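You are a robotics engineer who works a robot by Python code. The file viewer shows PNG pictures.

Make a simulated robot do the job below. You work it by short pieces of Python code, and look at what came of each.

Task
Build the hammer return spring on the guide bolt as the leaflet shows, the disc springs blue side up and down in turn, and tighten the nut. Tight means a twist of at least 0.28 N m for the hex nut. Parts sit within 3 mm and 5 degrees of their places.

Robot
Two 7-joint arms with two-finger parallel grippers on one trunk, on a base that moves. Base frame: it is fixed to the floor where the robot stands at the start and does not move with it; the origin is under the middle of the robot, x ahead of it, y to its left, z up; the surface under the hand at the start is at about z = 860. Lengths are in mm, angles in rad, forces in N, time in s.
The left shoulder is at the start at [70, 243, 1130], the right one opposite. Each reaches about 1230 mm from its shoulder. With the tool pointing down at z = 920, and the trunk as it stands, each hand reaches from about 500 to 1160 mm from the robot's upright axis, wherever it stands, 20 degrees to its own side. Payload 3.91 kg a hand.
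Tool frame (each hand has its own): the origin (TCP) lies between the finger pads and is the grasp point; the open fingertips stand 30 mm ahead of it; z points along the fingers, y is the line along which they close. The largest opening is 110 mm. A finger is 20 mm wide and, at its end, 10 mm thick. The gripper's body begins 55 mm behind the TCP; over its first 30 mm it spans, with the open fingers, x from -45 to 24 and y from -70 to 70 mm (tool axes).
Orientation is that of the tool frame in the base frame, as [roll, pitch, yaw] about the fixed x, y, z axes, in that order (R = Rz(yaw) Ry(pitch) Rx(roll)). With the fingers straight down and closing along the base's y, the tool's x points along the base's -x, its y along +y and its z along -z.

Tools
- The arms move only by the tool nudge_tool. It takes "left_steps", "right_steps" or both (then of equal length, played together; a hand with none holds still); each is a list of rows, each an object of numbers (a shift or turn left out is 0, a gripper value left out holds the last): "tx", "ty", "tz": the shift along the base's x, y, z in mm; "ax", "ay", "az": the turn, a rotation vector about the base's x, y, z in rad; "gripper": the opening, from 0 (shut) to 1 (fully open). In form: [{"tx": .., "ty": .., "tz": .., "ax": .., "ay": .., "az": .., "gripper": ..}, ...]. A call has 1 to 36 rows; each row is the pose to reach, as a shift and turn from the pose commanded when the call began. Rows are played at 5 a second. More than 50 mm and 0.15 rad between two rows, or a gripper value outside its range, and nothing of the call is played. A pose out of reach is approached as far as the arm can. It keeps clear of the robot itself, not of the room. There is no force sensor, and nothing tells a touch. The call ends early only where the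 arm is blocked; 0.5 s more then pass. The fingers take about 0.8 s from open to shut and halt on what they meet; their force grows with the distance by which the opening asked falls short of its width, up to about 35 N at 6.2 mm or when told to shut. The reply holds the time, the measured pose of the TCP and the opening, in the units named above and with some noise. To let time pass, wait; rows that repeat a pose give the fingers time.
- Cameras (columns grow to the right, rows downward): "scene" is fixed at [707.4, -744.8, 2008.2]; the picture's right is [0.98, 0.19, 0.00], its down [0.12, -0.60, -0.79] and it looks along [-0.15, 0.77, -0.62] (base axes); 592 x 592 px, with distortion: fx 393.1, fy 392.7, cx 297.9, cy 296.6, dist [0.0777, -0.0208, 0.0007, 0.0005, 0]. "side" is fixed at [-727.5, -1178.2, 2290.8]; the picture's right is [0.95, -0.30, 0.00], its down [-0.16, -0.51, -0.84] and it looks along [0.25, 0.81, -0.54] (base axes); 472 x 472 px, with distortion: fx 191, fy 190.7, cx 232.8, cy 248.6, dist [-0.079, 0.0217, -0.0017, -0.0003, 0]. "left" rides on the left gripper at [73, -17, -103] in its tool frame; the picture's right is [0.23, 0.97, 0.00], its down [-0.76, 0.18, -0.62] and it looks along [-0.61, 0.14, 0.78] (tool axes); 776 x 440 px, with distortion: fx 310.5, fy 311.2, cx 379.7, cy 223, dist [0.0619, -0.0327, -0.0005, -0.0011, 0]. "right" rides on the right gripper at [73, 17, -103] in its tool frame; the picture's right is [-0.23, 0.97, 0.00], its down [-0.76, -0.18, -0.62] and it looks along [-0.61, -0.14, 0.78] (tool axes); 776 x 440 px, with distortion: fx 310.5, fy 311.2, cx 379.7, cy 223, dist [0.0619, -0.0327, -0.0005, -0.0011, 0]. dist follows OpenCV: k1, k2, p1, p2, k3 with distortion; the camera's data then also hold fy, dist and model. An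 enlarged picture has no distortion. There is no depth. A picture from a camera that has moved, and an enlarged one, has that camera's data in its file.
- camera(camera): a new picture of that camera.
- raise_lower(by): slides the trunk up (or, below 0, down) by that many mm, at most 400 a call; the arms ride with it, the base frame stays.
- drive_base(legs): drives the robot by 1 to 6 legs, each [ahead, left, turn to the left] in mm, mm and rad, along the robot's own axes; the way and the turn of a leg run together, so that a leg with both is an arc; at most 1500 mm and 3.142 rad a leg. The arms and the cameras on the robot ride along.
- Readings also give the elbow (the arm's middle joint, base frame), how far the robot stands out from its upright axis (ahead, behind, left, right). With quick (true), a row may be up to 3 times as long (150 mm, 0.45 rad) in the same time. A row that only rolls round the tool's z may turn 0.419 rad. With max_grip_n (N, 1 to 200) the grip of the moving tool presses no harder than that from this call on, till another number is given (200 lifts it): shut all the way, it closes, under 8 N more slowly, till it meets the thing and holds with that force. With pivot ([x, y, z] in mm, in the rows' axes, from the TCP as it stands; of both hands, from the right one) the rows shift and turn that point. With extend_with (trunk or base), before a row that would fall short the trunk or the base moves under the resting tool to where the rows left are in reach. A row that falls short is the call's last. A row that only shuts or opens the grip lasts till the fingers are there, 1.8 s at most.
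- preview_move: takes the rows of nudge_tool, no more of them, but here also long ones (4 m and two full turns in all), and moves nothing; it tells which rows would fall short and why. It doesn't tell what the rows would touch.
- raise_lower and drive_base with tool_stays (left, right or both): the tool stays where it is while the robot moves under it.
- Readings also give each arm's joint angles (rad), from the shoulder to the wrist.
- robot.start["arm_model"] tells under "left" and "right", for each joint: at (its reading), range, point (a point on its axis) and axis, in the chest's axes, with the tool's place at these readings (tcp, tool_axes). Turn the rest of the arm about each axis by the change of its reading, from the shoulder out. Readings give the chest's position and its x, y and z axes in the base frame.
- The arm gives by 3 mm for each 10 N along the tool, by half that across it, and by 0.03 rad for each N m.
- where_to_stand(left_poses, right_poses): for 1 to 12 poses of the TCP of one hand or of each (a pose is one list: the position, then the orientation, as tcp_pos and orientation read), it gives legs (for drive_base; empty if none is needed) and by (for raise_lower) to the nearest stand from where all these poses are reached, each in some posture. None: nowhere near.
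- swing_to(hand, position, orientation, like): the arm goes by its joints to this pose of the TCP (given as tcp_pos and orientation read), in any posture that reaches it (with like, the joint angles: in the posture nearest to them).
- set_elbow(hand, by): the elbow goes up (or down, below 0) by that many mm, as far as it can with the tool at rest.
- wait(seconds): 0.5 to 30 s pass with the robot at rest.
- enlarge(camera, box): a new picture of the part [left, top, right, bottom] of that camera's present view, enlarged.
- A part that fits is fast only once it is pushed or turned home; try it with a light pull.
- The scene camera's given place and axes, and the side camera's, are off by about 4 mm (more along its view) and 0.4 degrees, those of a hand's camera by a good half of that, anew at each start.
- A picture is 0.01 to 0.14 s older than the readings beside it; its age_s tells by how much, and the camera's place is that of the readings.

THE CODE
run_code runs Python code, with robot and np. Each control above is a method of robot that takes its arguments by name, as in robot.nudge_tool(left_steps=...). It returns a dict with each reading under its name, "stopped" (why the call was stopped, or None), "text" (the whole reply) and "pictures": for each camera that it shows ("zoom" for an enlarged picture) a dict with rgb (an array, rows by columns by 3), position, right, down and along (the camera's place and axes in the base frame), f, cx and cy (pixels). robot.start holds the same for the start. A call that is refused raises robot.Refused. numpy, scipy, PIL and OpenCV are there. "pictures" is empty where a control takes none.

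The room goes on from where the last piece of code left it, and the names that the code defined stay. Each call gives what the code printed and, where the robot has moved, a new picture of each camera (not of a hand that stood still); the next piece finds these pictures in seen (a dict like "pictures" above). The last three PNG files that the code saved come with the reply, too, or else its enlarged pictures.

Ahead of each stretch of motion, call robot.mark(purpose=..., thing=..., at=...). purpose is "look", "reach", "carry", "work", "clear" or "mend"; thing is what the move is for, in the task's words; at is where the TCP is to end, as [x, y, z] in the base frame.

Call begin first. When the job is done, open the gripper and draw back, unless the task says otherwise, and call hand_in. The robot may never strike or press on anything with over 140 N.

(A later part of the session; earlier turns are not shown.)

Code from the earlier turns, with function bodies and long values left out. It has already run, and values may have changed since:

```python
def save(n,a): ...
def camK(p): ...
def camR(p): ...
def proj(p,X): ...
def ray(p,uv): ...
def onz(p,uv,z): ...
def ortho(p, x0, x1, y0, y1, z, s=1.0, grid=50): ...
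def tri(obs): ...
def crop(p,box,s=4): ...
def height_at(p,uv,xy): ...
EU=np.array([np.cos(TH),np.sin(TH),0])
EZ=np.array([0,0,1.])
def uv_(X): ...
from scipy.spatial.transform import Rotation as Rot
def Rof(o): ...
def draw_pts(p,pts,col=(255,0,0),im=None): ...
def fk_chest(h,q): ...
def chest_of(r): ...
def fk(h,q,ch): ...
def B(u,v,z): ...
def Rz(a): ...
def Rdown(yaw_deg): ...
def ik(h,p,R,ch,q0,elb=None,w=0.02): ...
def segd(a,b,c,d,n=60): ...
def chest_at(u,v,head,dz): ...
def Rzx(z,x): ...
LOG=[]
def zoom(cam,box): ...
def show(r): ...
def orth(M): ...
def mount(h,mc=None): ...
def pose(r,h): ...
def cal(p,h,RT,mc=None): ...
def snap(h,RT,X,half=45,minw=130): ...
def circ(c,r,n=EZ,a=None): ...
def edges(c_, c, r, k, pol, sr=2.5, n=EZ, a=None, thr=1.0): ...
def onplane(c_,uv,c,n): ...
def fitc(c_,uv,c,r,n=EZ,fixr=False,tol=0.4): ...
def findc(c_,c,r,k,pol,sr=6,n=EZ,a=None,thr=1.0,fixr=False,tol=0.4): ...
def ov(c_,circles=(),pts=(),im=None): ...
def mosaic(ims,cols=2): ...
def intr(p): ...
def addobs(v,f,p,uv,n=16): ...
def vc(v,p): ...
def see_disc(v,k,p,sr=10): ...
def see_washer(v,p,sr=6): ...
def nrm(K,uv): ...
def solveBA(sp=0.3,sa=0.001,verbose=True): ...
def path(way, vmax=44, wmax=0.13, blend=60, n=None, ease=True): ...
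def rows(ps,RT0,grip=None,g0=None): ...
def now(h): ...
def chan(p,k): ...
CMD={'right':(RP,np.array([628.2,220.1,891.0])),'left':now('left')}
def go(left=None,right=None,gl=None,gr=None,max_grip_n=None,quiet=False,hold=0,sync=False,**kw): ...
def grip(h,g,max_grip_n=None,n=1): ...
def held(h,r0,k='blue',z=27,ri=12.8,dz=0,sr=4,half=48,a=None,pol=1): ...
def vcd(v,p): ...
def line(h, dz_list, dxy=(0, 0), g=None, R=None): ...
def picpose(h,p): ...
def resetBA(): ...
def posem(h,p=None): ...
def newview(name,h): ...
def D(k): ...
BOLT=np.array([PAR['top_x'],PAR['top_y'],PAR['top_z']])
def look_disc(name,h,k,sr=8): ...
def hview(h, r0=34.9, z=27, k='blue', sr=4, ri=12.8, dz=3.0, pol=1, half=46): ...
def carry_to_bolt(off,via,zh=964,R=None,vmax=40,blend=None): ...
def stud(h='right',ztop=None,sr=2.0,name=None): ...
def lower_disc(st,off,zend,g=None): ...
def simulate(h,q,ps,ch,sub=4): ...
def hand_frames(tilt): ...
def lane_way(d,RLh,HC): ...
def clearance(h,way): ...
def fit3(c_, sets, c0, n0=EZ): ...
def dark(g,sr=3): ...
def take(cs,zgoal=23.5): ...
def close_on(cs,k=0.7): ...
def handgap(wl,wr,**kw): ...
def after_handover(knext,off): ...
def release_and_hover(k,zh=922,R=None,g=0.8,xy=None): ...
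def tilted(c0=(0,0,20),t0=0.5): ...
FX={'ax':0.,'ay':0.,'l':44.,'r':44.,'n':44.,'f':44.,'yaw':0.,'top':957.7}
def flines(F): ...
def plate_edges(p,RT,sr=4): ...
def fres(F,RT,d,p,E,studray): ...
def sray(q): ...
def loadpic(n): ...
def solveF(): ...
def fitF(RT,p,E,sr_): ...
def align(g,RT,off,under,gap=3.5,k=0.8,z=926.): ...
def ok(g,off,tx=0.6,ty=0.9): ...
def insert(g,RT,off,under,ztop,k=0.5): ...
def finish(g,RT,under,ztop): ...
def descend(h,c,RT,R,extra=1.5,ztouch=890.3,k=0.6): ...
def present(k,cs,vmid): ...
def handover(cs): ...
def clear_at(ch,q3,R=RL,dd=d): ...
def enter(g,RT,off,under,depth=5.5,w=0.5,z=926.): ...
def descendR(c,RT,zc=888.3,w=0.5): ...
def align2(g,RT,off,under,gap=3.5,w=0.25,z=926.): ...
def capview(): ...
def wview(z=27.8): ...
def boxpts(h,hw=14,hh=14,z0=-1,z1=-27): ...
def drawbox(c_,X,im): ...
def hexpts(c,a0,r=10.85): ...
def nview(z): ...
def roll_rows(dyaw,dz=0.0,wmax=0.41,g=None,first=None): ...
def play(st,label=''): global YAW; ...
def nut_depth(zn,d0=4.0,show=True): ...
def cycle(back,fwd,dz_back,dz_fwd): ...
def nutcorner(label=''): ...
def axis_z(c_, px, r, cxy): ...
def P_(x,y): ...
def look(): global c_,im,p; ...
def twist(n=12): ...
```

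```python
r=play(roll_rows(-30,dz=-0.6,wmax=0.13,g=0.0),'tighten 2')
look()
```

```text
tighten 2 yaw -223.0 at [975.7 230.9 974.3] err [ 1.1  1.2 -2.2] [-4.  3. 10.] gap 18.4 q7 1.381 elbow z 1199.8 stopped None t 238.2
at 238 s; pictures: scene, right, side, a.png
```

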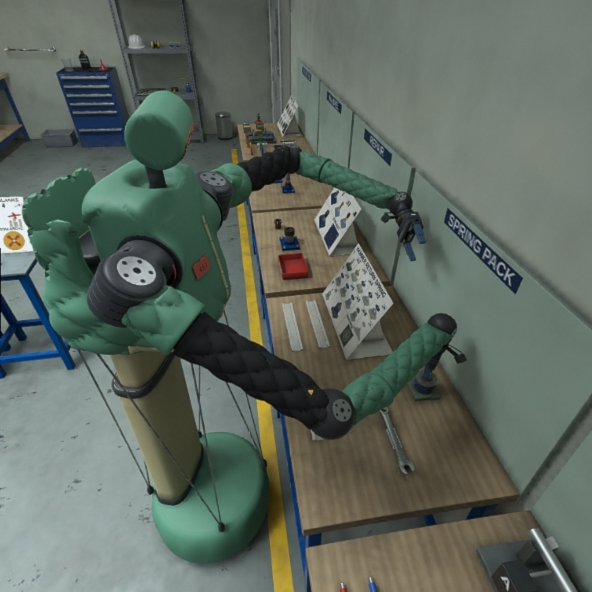

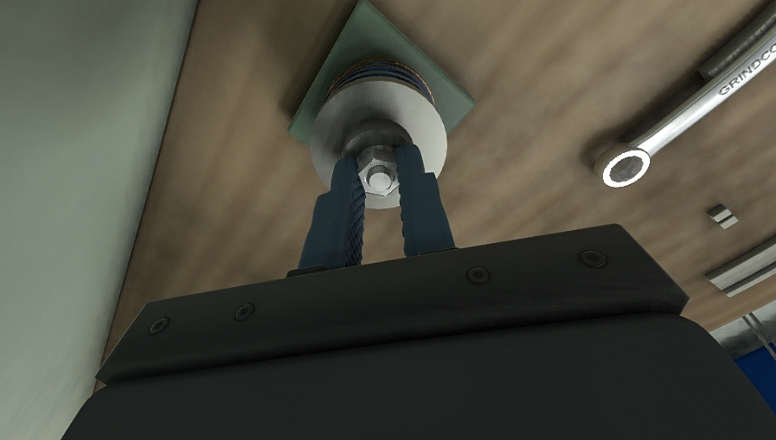

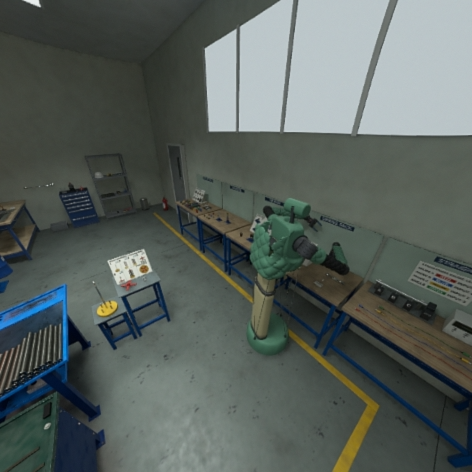

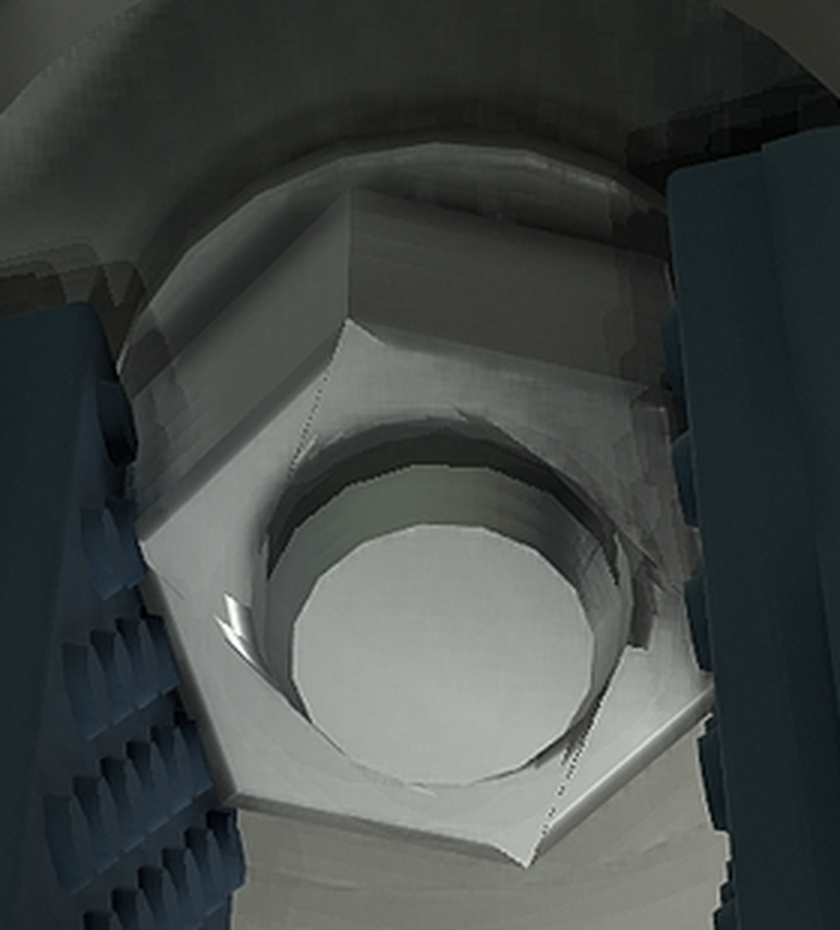

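```python
z=zoom('left',[490,45,590,105]); save('b.png',z['rgb'])
r=play(roll_rows(-40,dz=-0.2,wmax=0.15,g=0.0),'tighten 3')
look()
z=zoom('left',[490,45,590,105]); save('c.png',z['rgb'])
```

```text
tighten 3 yaw -263.0 at [975.8 231.  974.3] err [ 1.2  1.3 -2. ] [-2. -0.  9.] gap 19.7 q7 2.04 elbow z 1176.3 stopped None t 239.7
at 240 s; pictures: scene, right, side, b.png, a.png, c.png
```

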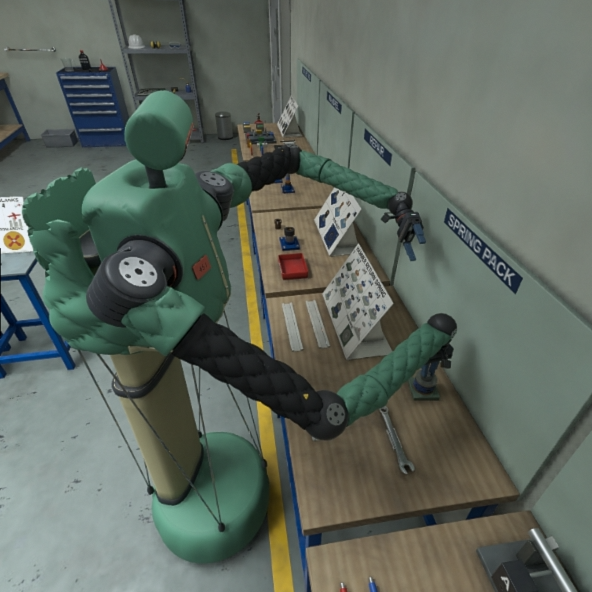

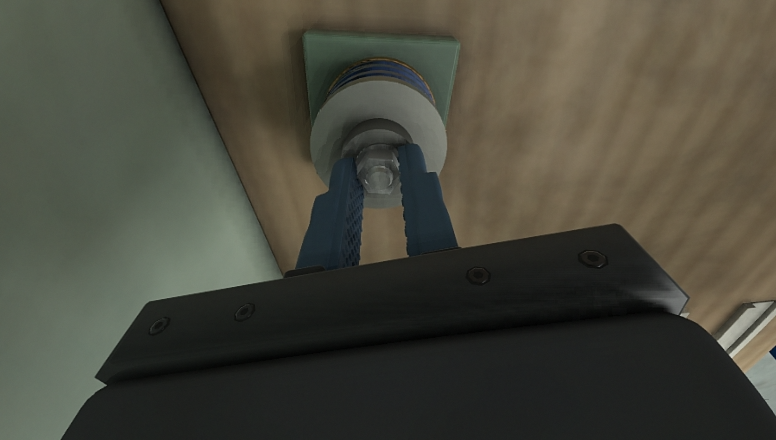

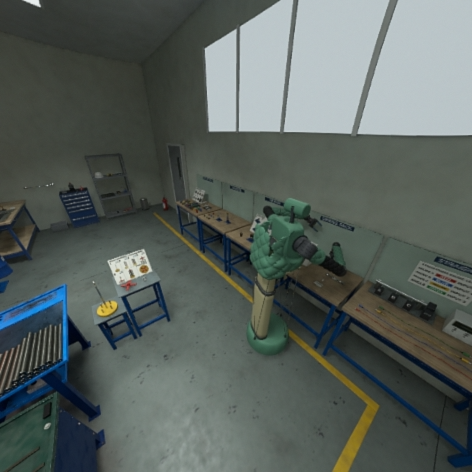

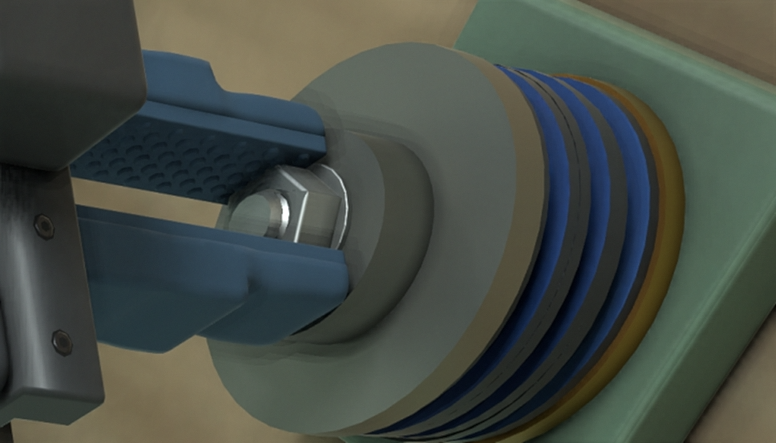

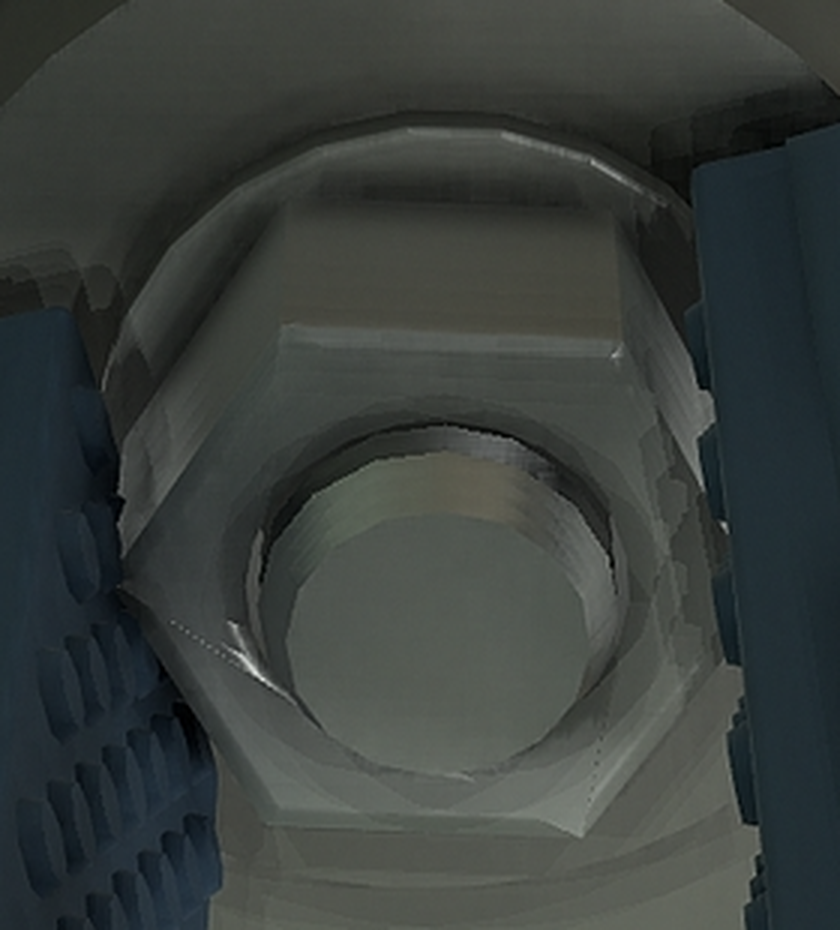

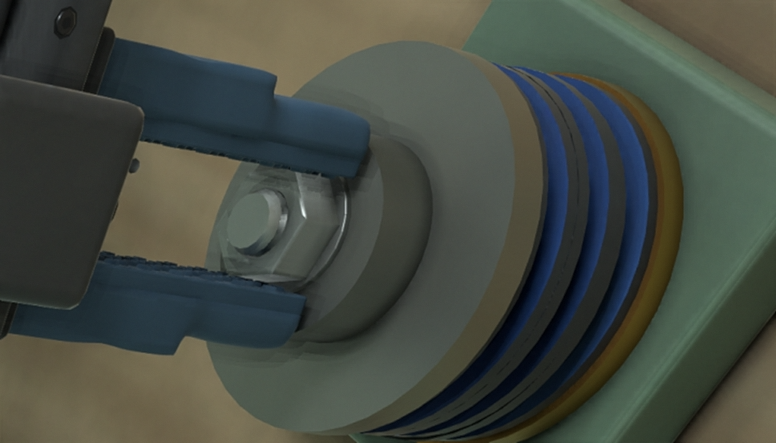

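```python
print([ (i,r_.get('time'),list(r_['pictures'].keys())) for i,r_ in enumerate(LOG)][-12:])
z=zoom('scene',[395,355,460,420]); save('a.png',z['rgb'])
z2=zoom('left',[470,10,650,140]); save('b.png',z2['rgb'])
z3=zoom('right',[270,0,490,130]); save('c.png',z3['rgb'])
```

```text
[(108, 197.0, []), (109, 200.3, []), (110, 203.9, []), (111, 211.4, []), (112, 218.1, []), (113, 220.0, []), (114, 227.4, []), (115, 233.8, []), (116, 235.3, []), (117, 236.5, []), (118, 238.2, []), (119, 239.7, [])]
at 240 s; pictures: a.png, b.png, c.png
```

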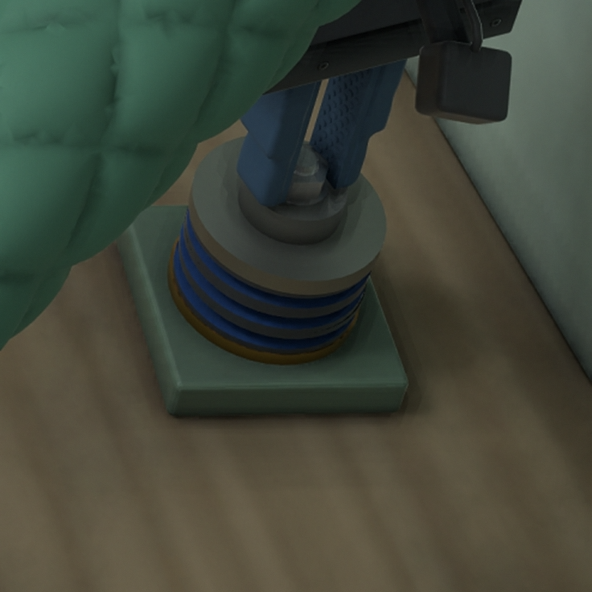

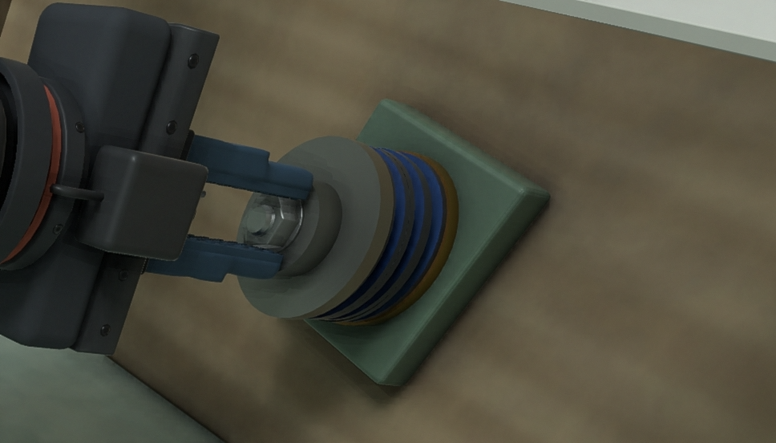

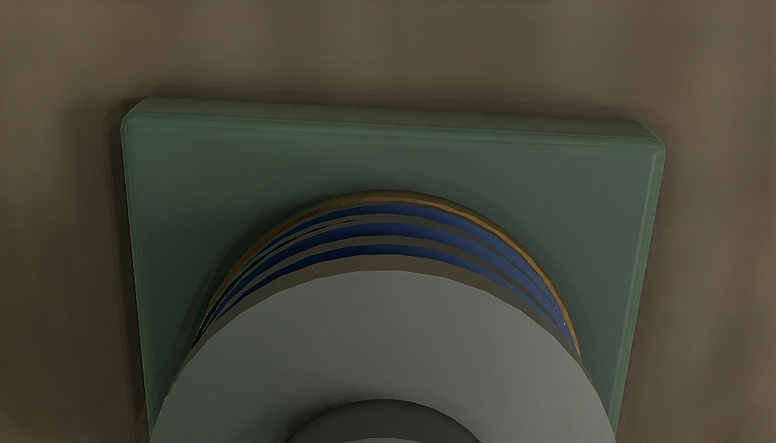

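```python
print(FX)
def ang(P): d=P[1]-P[0]; return round(float(np.degrees(np.arctan2(d[1],d[0])))%90,1), round(float(np.linalg.norm(d)),1)
ztop=FX.get('zp',875.) if isinstance(FX,dict) else 875.
```

```text
{'ax': 0.0, 'ay': 0.0, 'l': np.float64(44.685605751460706), 'r': np.float64(44.38977114569436), 'n': np.float64(43.84294486358314), 'f': np.float64(43.85492563256891), 'yaw': np.float64(0.0011413342034813315), 'top': np.float64(957.6212952433663)}
at 240 s; pictures: none, as the robot has not moved
```

```python
pf=robot.camera(camera='right')['pictures']['right']
def plate_ang(pic,px,r_,zt=875.):
    RT=pose(r_,'right'); c=cal(pic,'right',RT); P=onplane(c,np.array(px,float),[0,0,zt],EZ); return ang(P),P.round(1).tolist()
print('now zoom',plate_ang(z3['pictures']['zoom'] if 'pictures' in z3 else z3,[[128,113],[660,141]],LOG[119]))
print('now',plate_ang(pf,[[304,33],[460,41]],LOG[119]))
print('t238 (-223)',plate_ang(pf,[[364,-1],[476,102]],LOG[118]),plate_ang(pf,[[358,0],[288,130]],LOG[118]))
print('t236 (-193)',plate_ang(pf,[[284,80],[418,6]],LOG[117]),plate_ang(pf,[[421,9],[462,150]],LOG[117]))
print('t235 (-168)',plate_ang(pf,[[301,39],[457,38]],LOG[116]))
print('t218 (-188)',plate_ang(pf,[[287,72],[425,11]],LOG[112]))
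print('t200 (12)',plate_ang(pf,[[304,39],[453,37]],LOG[109]))
```

```text
now zoom ((11.6, 87.3), [[1028.0, 195.7, 875.0], [942.5, 178.2, 875.0]])
now ((11.7, 88.2), [[1028.3, 195.6, 875.0], [942.0, 177.6, 875.0]])
t238 (-223) ((17.3, 87.6), [[1030.8, 200.8, 875.0], [947.2, 174.7, 875.0]]) ((18.6, 86.5), [[1032.3, 203.6, 875.0], [1004.7, 285.6, 875.0]])
t236 (-193) ((19.4, 86.9), [[1003.7, 286.1, 875.0], [1032.6, 204.1, 875.0]]) ((18.5, 89.0), [[1031.1, 202.5, 875.0], [946.7, 174.3, 875.0]])
t235 (-168) ((19.3, 88.6), [[1003.1, 287.5, 875.0], [1032.5, 203.9, 875.0]])
t218 (-188) ((18.9, 87.9), [[1004.4, 287.1, 875.0], [1032.9, 204.0, 875.0]])
t200 (12) ((19.8, 88.6), [[951.1, 173.5, 875.0], [921.0, 256.8, 875.0]])
at 240 s; pictures: none, as the robot has not moved
```

```python
print(LOG[-1]['text'])
import re
for i,r_ in enumerate(LOG):
    t=r_.get('text','')
    m=[s for s in re.split(r'[\n.;]',t) if 'grip' in s.lower() or 'press' in s.lower() or 'force' in s.lower()]
    print(i,r_.get('time'),r_.get('right_finger_gap'),m[:2]) if (i>95 or m) else None
```

```text
time: 239.7
left_tcp_pos: [885.6, 494.0, 1296.0]
left_orientation: [-1.956, 0.002, -2.789]
left_finger_gap: 88.0
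left_joint angles: [1.257, 1.351, -1.41, 1.834, 2.601, -0.747, 0.232]
left_elbow: [355.6, 851.2, 1446.8]
right_tcp_pos: [975.8, 231.0, 974.3]
right_orientation: [3.141, -0.002, -1.091]
right_finger_gap: 19.7
right_joint angles: [0.934, 0.082, -1.145, 1.192, -2.293, 1.611, 2.04]
right_elbow: [650.1, -164.0, 1176.3]
right joints allow a turn about the tool's z of: [1.222, -5.061]
trunk travel left (down, up): [-930.0, 10.0]
robot x, y, heading: [139.6, 89.4, 0.002]
stands out: [900.0, 270.0, 852.0, 343.0]
chest position: [151.4, 96.5, 1485.3]
chest axes: [[1.0, -0.0006, -0.0096], [0.0005, 1.0, -0.0051], [0.0096, 0.0051, 0.9999]]
96 178.2 21.2 []
97 179.3 21.2 []
98 180.6 21.2 []
99 181.3 21.2 []
100 182.3 39.2 []
101 185.5 39.2 []
102 187.4 39.2 []
103 188.2 18.3 []
104 191.5 18.3 []
105 192.6 18.3 []
106 193.7 18.3 []
107 196.5 18.3 []
108 197.0 34.8 []
109 200.3 34.8 []
110 203.9 18.3 []
111 211.4 18.3 []
112 218.1 18.3 []
113 220.0 18.3 []
114 227.4 18.3 []
115 233.8 18.3 []
116 235.3 18.4 []
117 236.5 18.4 []
118 238.2 18.4 []
119 239.7 19.7 []
at 240 s; pictures: none, as the robot has not moved
```

```python
import linecache
print(grip.__code__.co_filename, play.__code__.co_filename)
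ks=[k for k in linecache.cache if k[:5]==grip.__code__.co_filename[:5]]
print(len(ks))
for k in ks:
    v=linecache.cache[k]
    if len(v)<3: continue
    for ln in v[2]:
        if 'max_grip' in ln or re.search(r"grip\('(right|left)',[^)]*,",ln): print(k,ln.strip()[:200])
```

```text
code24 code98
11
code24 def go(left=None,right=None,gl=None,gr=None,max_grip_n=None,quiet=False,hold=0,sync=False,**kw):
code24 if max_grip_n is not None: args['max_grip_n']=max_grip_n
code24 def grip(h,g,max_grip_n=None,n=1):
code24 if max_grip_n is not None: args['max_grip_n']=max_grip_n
at 240 s; pictures: none, as the robot has not moved
```

```python
print(ks)
n=0
for i in range(1,140):
    L=linecache.getlines('code%d'%i); n+=bool(L)
    for ln in L:
        if ('max_grip' in ln or "grip('" in ln) and 're.search' not in ln: print(i,ln.strip()[:180])
print(n)
print([(r_.get('time'),r_.get('right_finger_gap')) for r_ in LOG[:104] if r_.get('right_finger_gap') is not None])
```

```text
['code2', 'code20', 'code21', 'code22', 'code23', 'code24', 'code25', 'code26', 'code27', 'code28', 'code29']
19 def go(left=None,right=None,gl=None,gr=None,max_grip_n=None,quiet=False,**kw):
19 if max_grip_n is not None: args['max_grip_n']=max_grip_n
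24 def go(left=None,right=None,gl=None,gr=None,max_grip_n=None,quiet=False,hold=0,sync=False,**kw):
24 if max_grip_n is not None: args['max_grip_n']=max_grip_n
24 def grip(h,g,max_grip_n=None,n=1):
24 if max_grip_n is not None: args['max_grip_n']=max_grip_n
27 r=grip('right',0.0)
36 r=grip('right',0.8)
38 r=grip('right',0.0)
43 r=grip('right',0.8)
47 r=grip('left',0.0); cs=hview('left')[0]
50 return grip('right',0.0)
50 r=grip('left',0.8); print(r['right_finger_gap'])
53 grip('right',0.8)
55 r=grip('right',0.0); cs=hview('right')[0]
61 r=grip('right',0.78)
66 r=line('right',[-1.4],g=0.7); r=grip('right',0.0); hv=hview('right'); cs=hv[0]
69 r=grip('right',0.8)
71 r=grip('left',0.0); cs=hview('left')[0]
73 r=grip('left',0.8); print(r['right_finger_gap'])
77 r=grip('right',0.0); cs=hview('right')[0]; off=np.array([cs[0]+0.25,cs[1]+0.05])
79 r=grip('right',0.8); print(r['trunk travel left (down, up)'])
81 r=grip('left',0.0); cs=hview('left')[0]
85 grip('right',0.8)
86 r=grip('right',0.0); cv_=capview()
89 grip('right',0.5)
90 r=grip('right',0.0); wv=wview(); print(posem('right')[1])
94 grip('right',0.36)
95 r=grip('right',0.0); zt=posem('right')[1][2]-870; print(zt); nv=nview(zt)
99 r=grip('right',0.32)
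122
[(5.3, 110.0), (8.0, 110.0), (11.6, 95.0), (12.9, 94.9), (14.7, 94.4), (16.2, 109.6), (17.0, 79.0), (18.0, 70.2), (21.6, 70.2), (23.9, 70.2), (24.7, 88.2), (27.4, 88.2), (28.5, 88.2), (29.0, 72.5), (29.9, 69.2), (32.8, 69.2), (34.8, 69.2), (35.3, 69.2), (36.1, 88.3), (40.3, 88.3), (44.0, 88.3), (46.8, 88.3), (48.1, 88.3), (49.2, 88.3), (52.6, 88.3), (54.5, 88.3), (55.1, 74.9), (56.3, 67.3), (57.1, 67.3), (61.6, 67.3), (63.3, 67.3), (64.1, 88.1), (67.6, 88.1), (68.8, 88.1), (70.0, 67.9), (73.7, 67.9), (75.6, 67.1), (77.4, 67.0), (78.8, 67.2), (82.0, 66.9), (83.3, 67.2), (84.4, 86.0), (85.1, 76.9), (86.1, 66.9), (88.8, 66.9), (89.7, 66.9), (90.8, 66.9), (91.7, 66.9), (92.2, 87.7), (94.0, 87.7), (99.0, 87.7), (100.1, 87.7), (101.4, 87.7), (105.5, 87.7), (107.5, 87.7), (108.6, 74.9), (109.8, 68.4), (110.6, 68.4), (114.9, 68.4), (115.8, 68.4), (117.1, 68.4), (118.0, 68.4), (118.6, 87.9), (122.8, 87.9), (124.0, 87.8), (125.1, 67.8), (129.2, 67.8), (130.2, 67.8), (131.5, 67.8), (132.1, 67.8), (132.6, 87.7), (133.9, 87.7), (135.8, 87.7), (139.7, 87.7), (140.9, 87.7), (142.1, 87.7), (146.1, 87.7), (147.6, 87.7), (148.8, 74.7), (149.8, 68.0), (150.6, 68.0), (155.0, 68.0), (156.6, 68.0), (157.1, 68.0), (158.4, 68.0), (158.9, 88.2), (161.7, 60.1), (163.1, 60.1), (164.4, 37.3), (167.2, 37.3), (168.6, 37.3), (169.9, 37.3), (170.6, 55.4), (173.5, 42.1), (174.6, 42.1), (175.4, 21.2), (178.2, 21.2), (179.3, 21.2), (180.6, 21.2), (181.3, 21.2), (182.3, 39.2), (185.5, 39.2), (187.4, 39.2), (188.2, 18.3)]
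at 240 s; pictures: none, as the robot has not moved
```

```python
robot.mark(purpose='clear',thing='hex nut',at=[940,219,1125])
st=[dict(gripper=0.4)]
for dz,du,g in [(10,0,0.5),(35,0,0.7),(70,-8,0.8),(105,-20,0.8),(135,-33,0.8),(150,-38,0.8)]:
    st.append(dict(tx=float(du*EU[0]),ty=float(du*EU[1]),tz=float(dz),gripper=g))
r=play(st,'clear')
z=zoom('scene',[395,350,460,415]); save('a.png',z['rgb'])
z2=zoom('left',[490,20,630,135]); save('b.png',z2['rgb'])
pf=robot.camera(camera='right')['pictures']['right']
u=proj(cal(pf,'right',now('right')),np.array([[BOLT[0],BOLT[1],920.]]))[0]; print(u)
z3=zoom('right',[u[0]-80,max(0,u[1]-55),u[0]+80,max(0,u[1]-55)+110]); save('c.png',z3['rgb'])
```

```text
clear yaw -263.0 at [ 942.5  219.2 1125.4] err [ 3.6  2.5 -0.9] [-3.  4.  4.] gap 87.8 q7 2.189 elbow z 1220.6 stopped None t 241.8
[339.21437344  81.17384255]
at 242 s; pictures: scene, right, side, a.png, b.png, c.png
```

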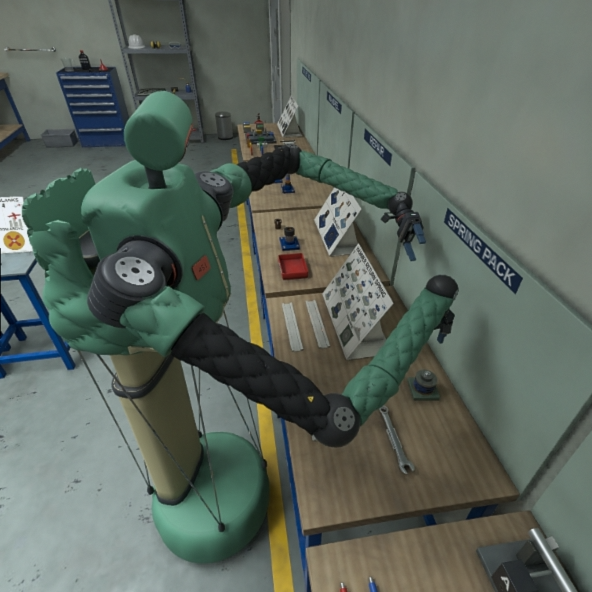

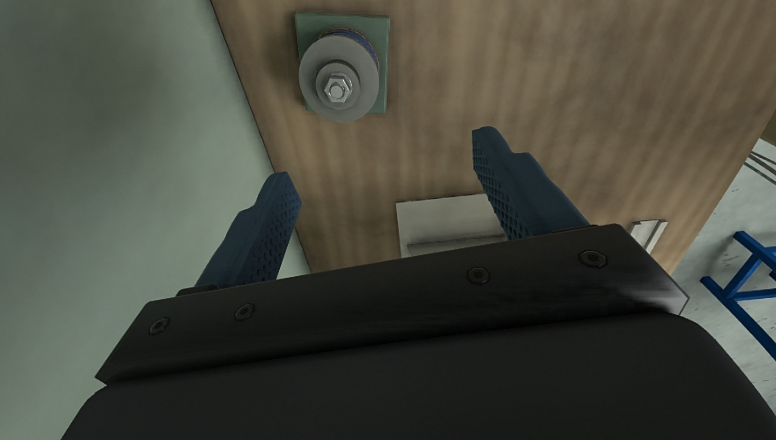

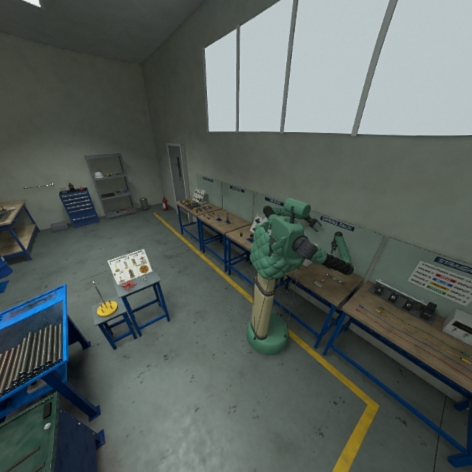

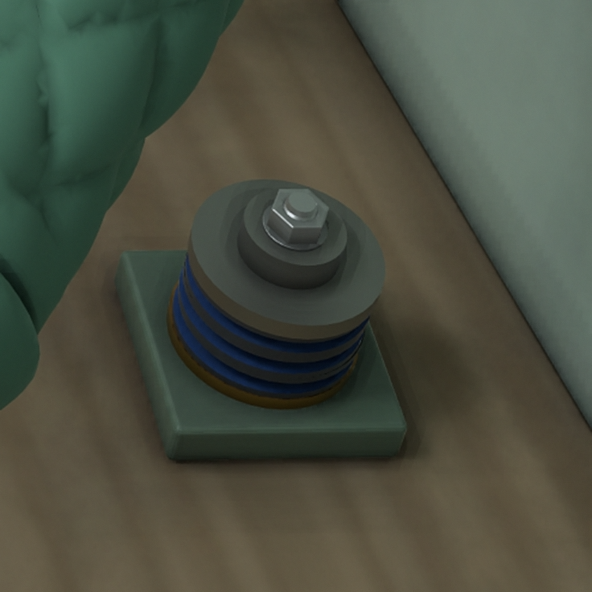

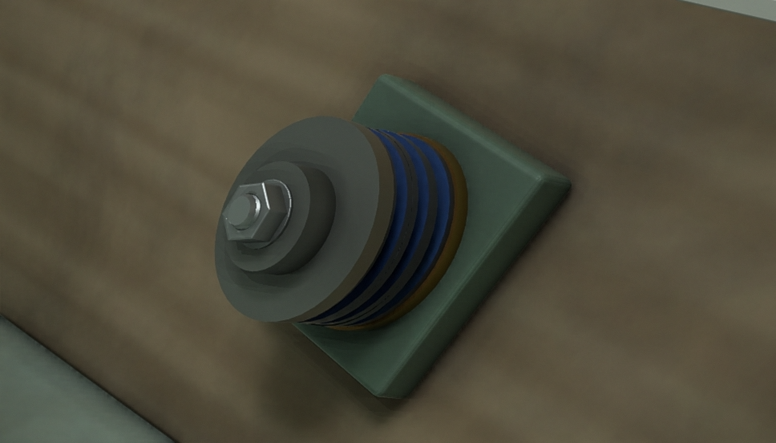

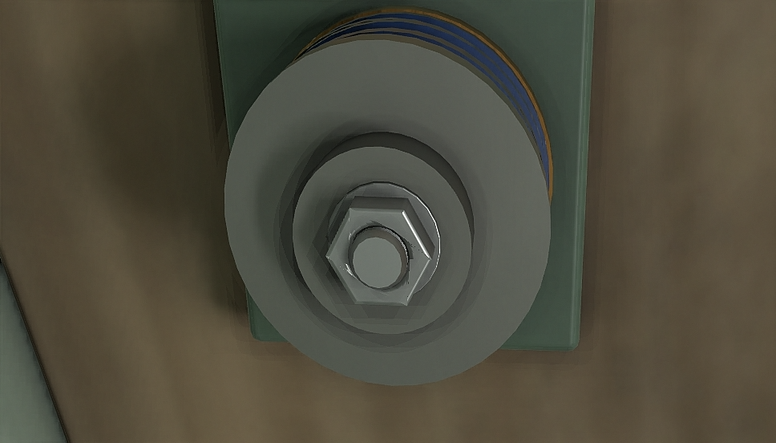

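Request:
hand_in()

```text
Handed in.
```

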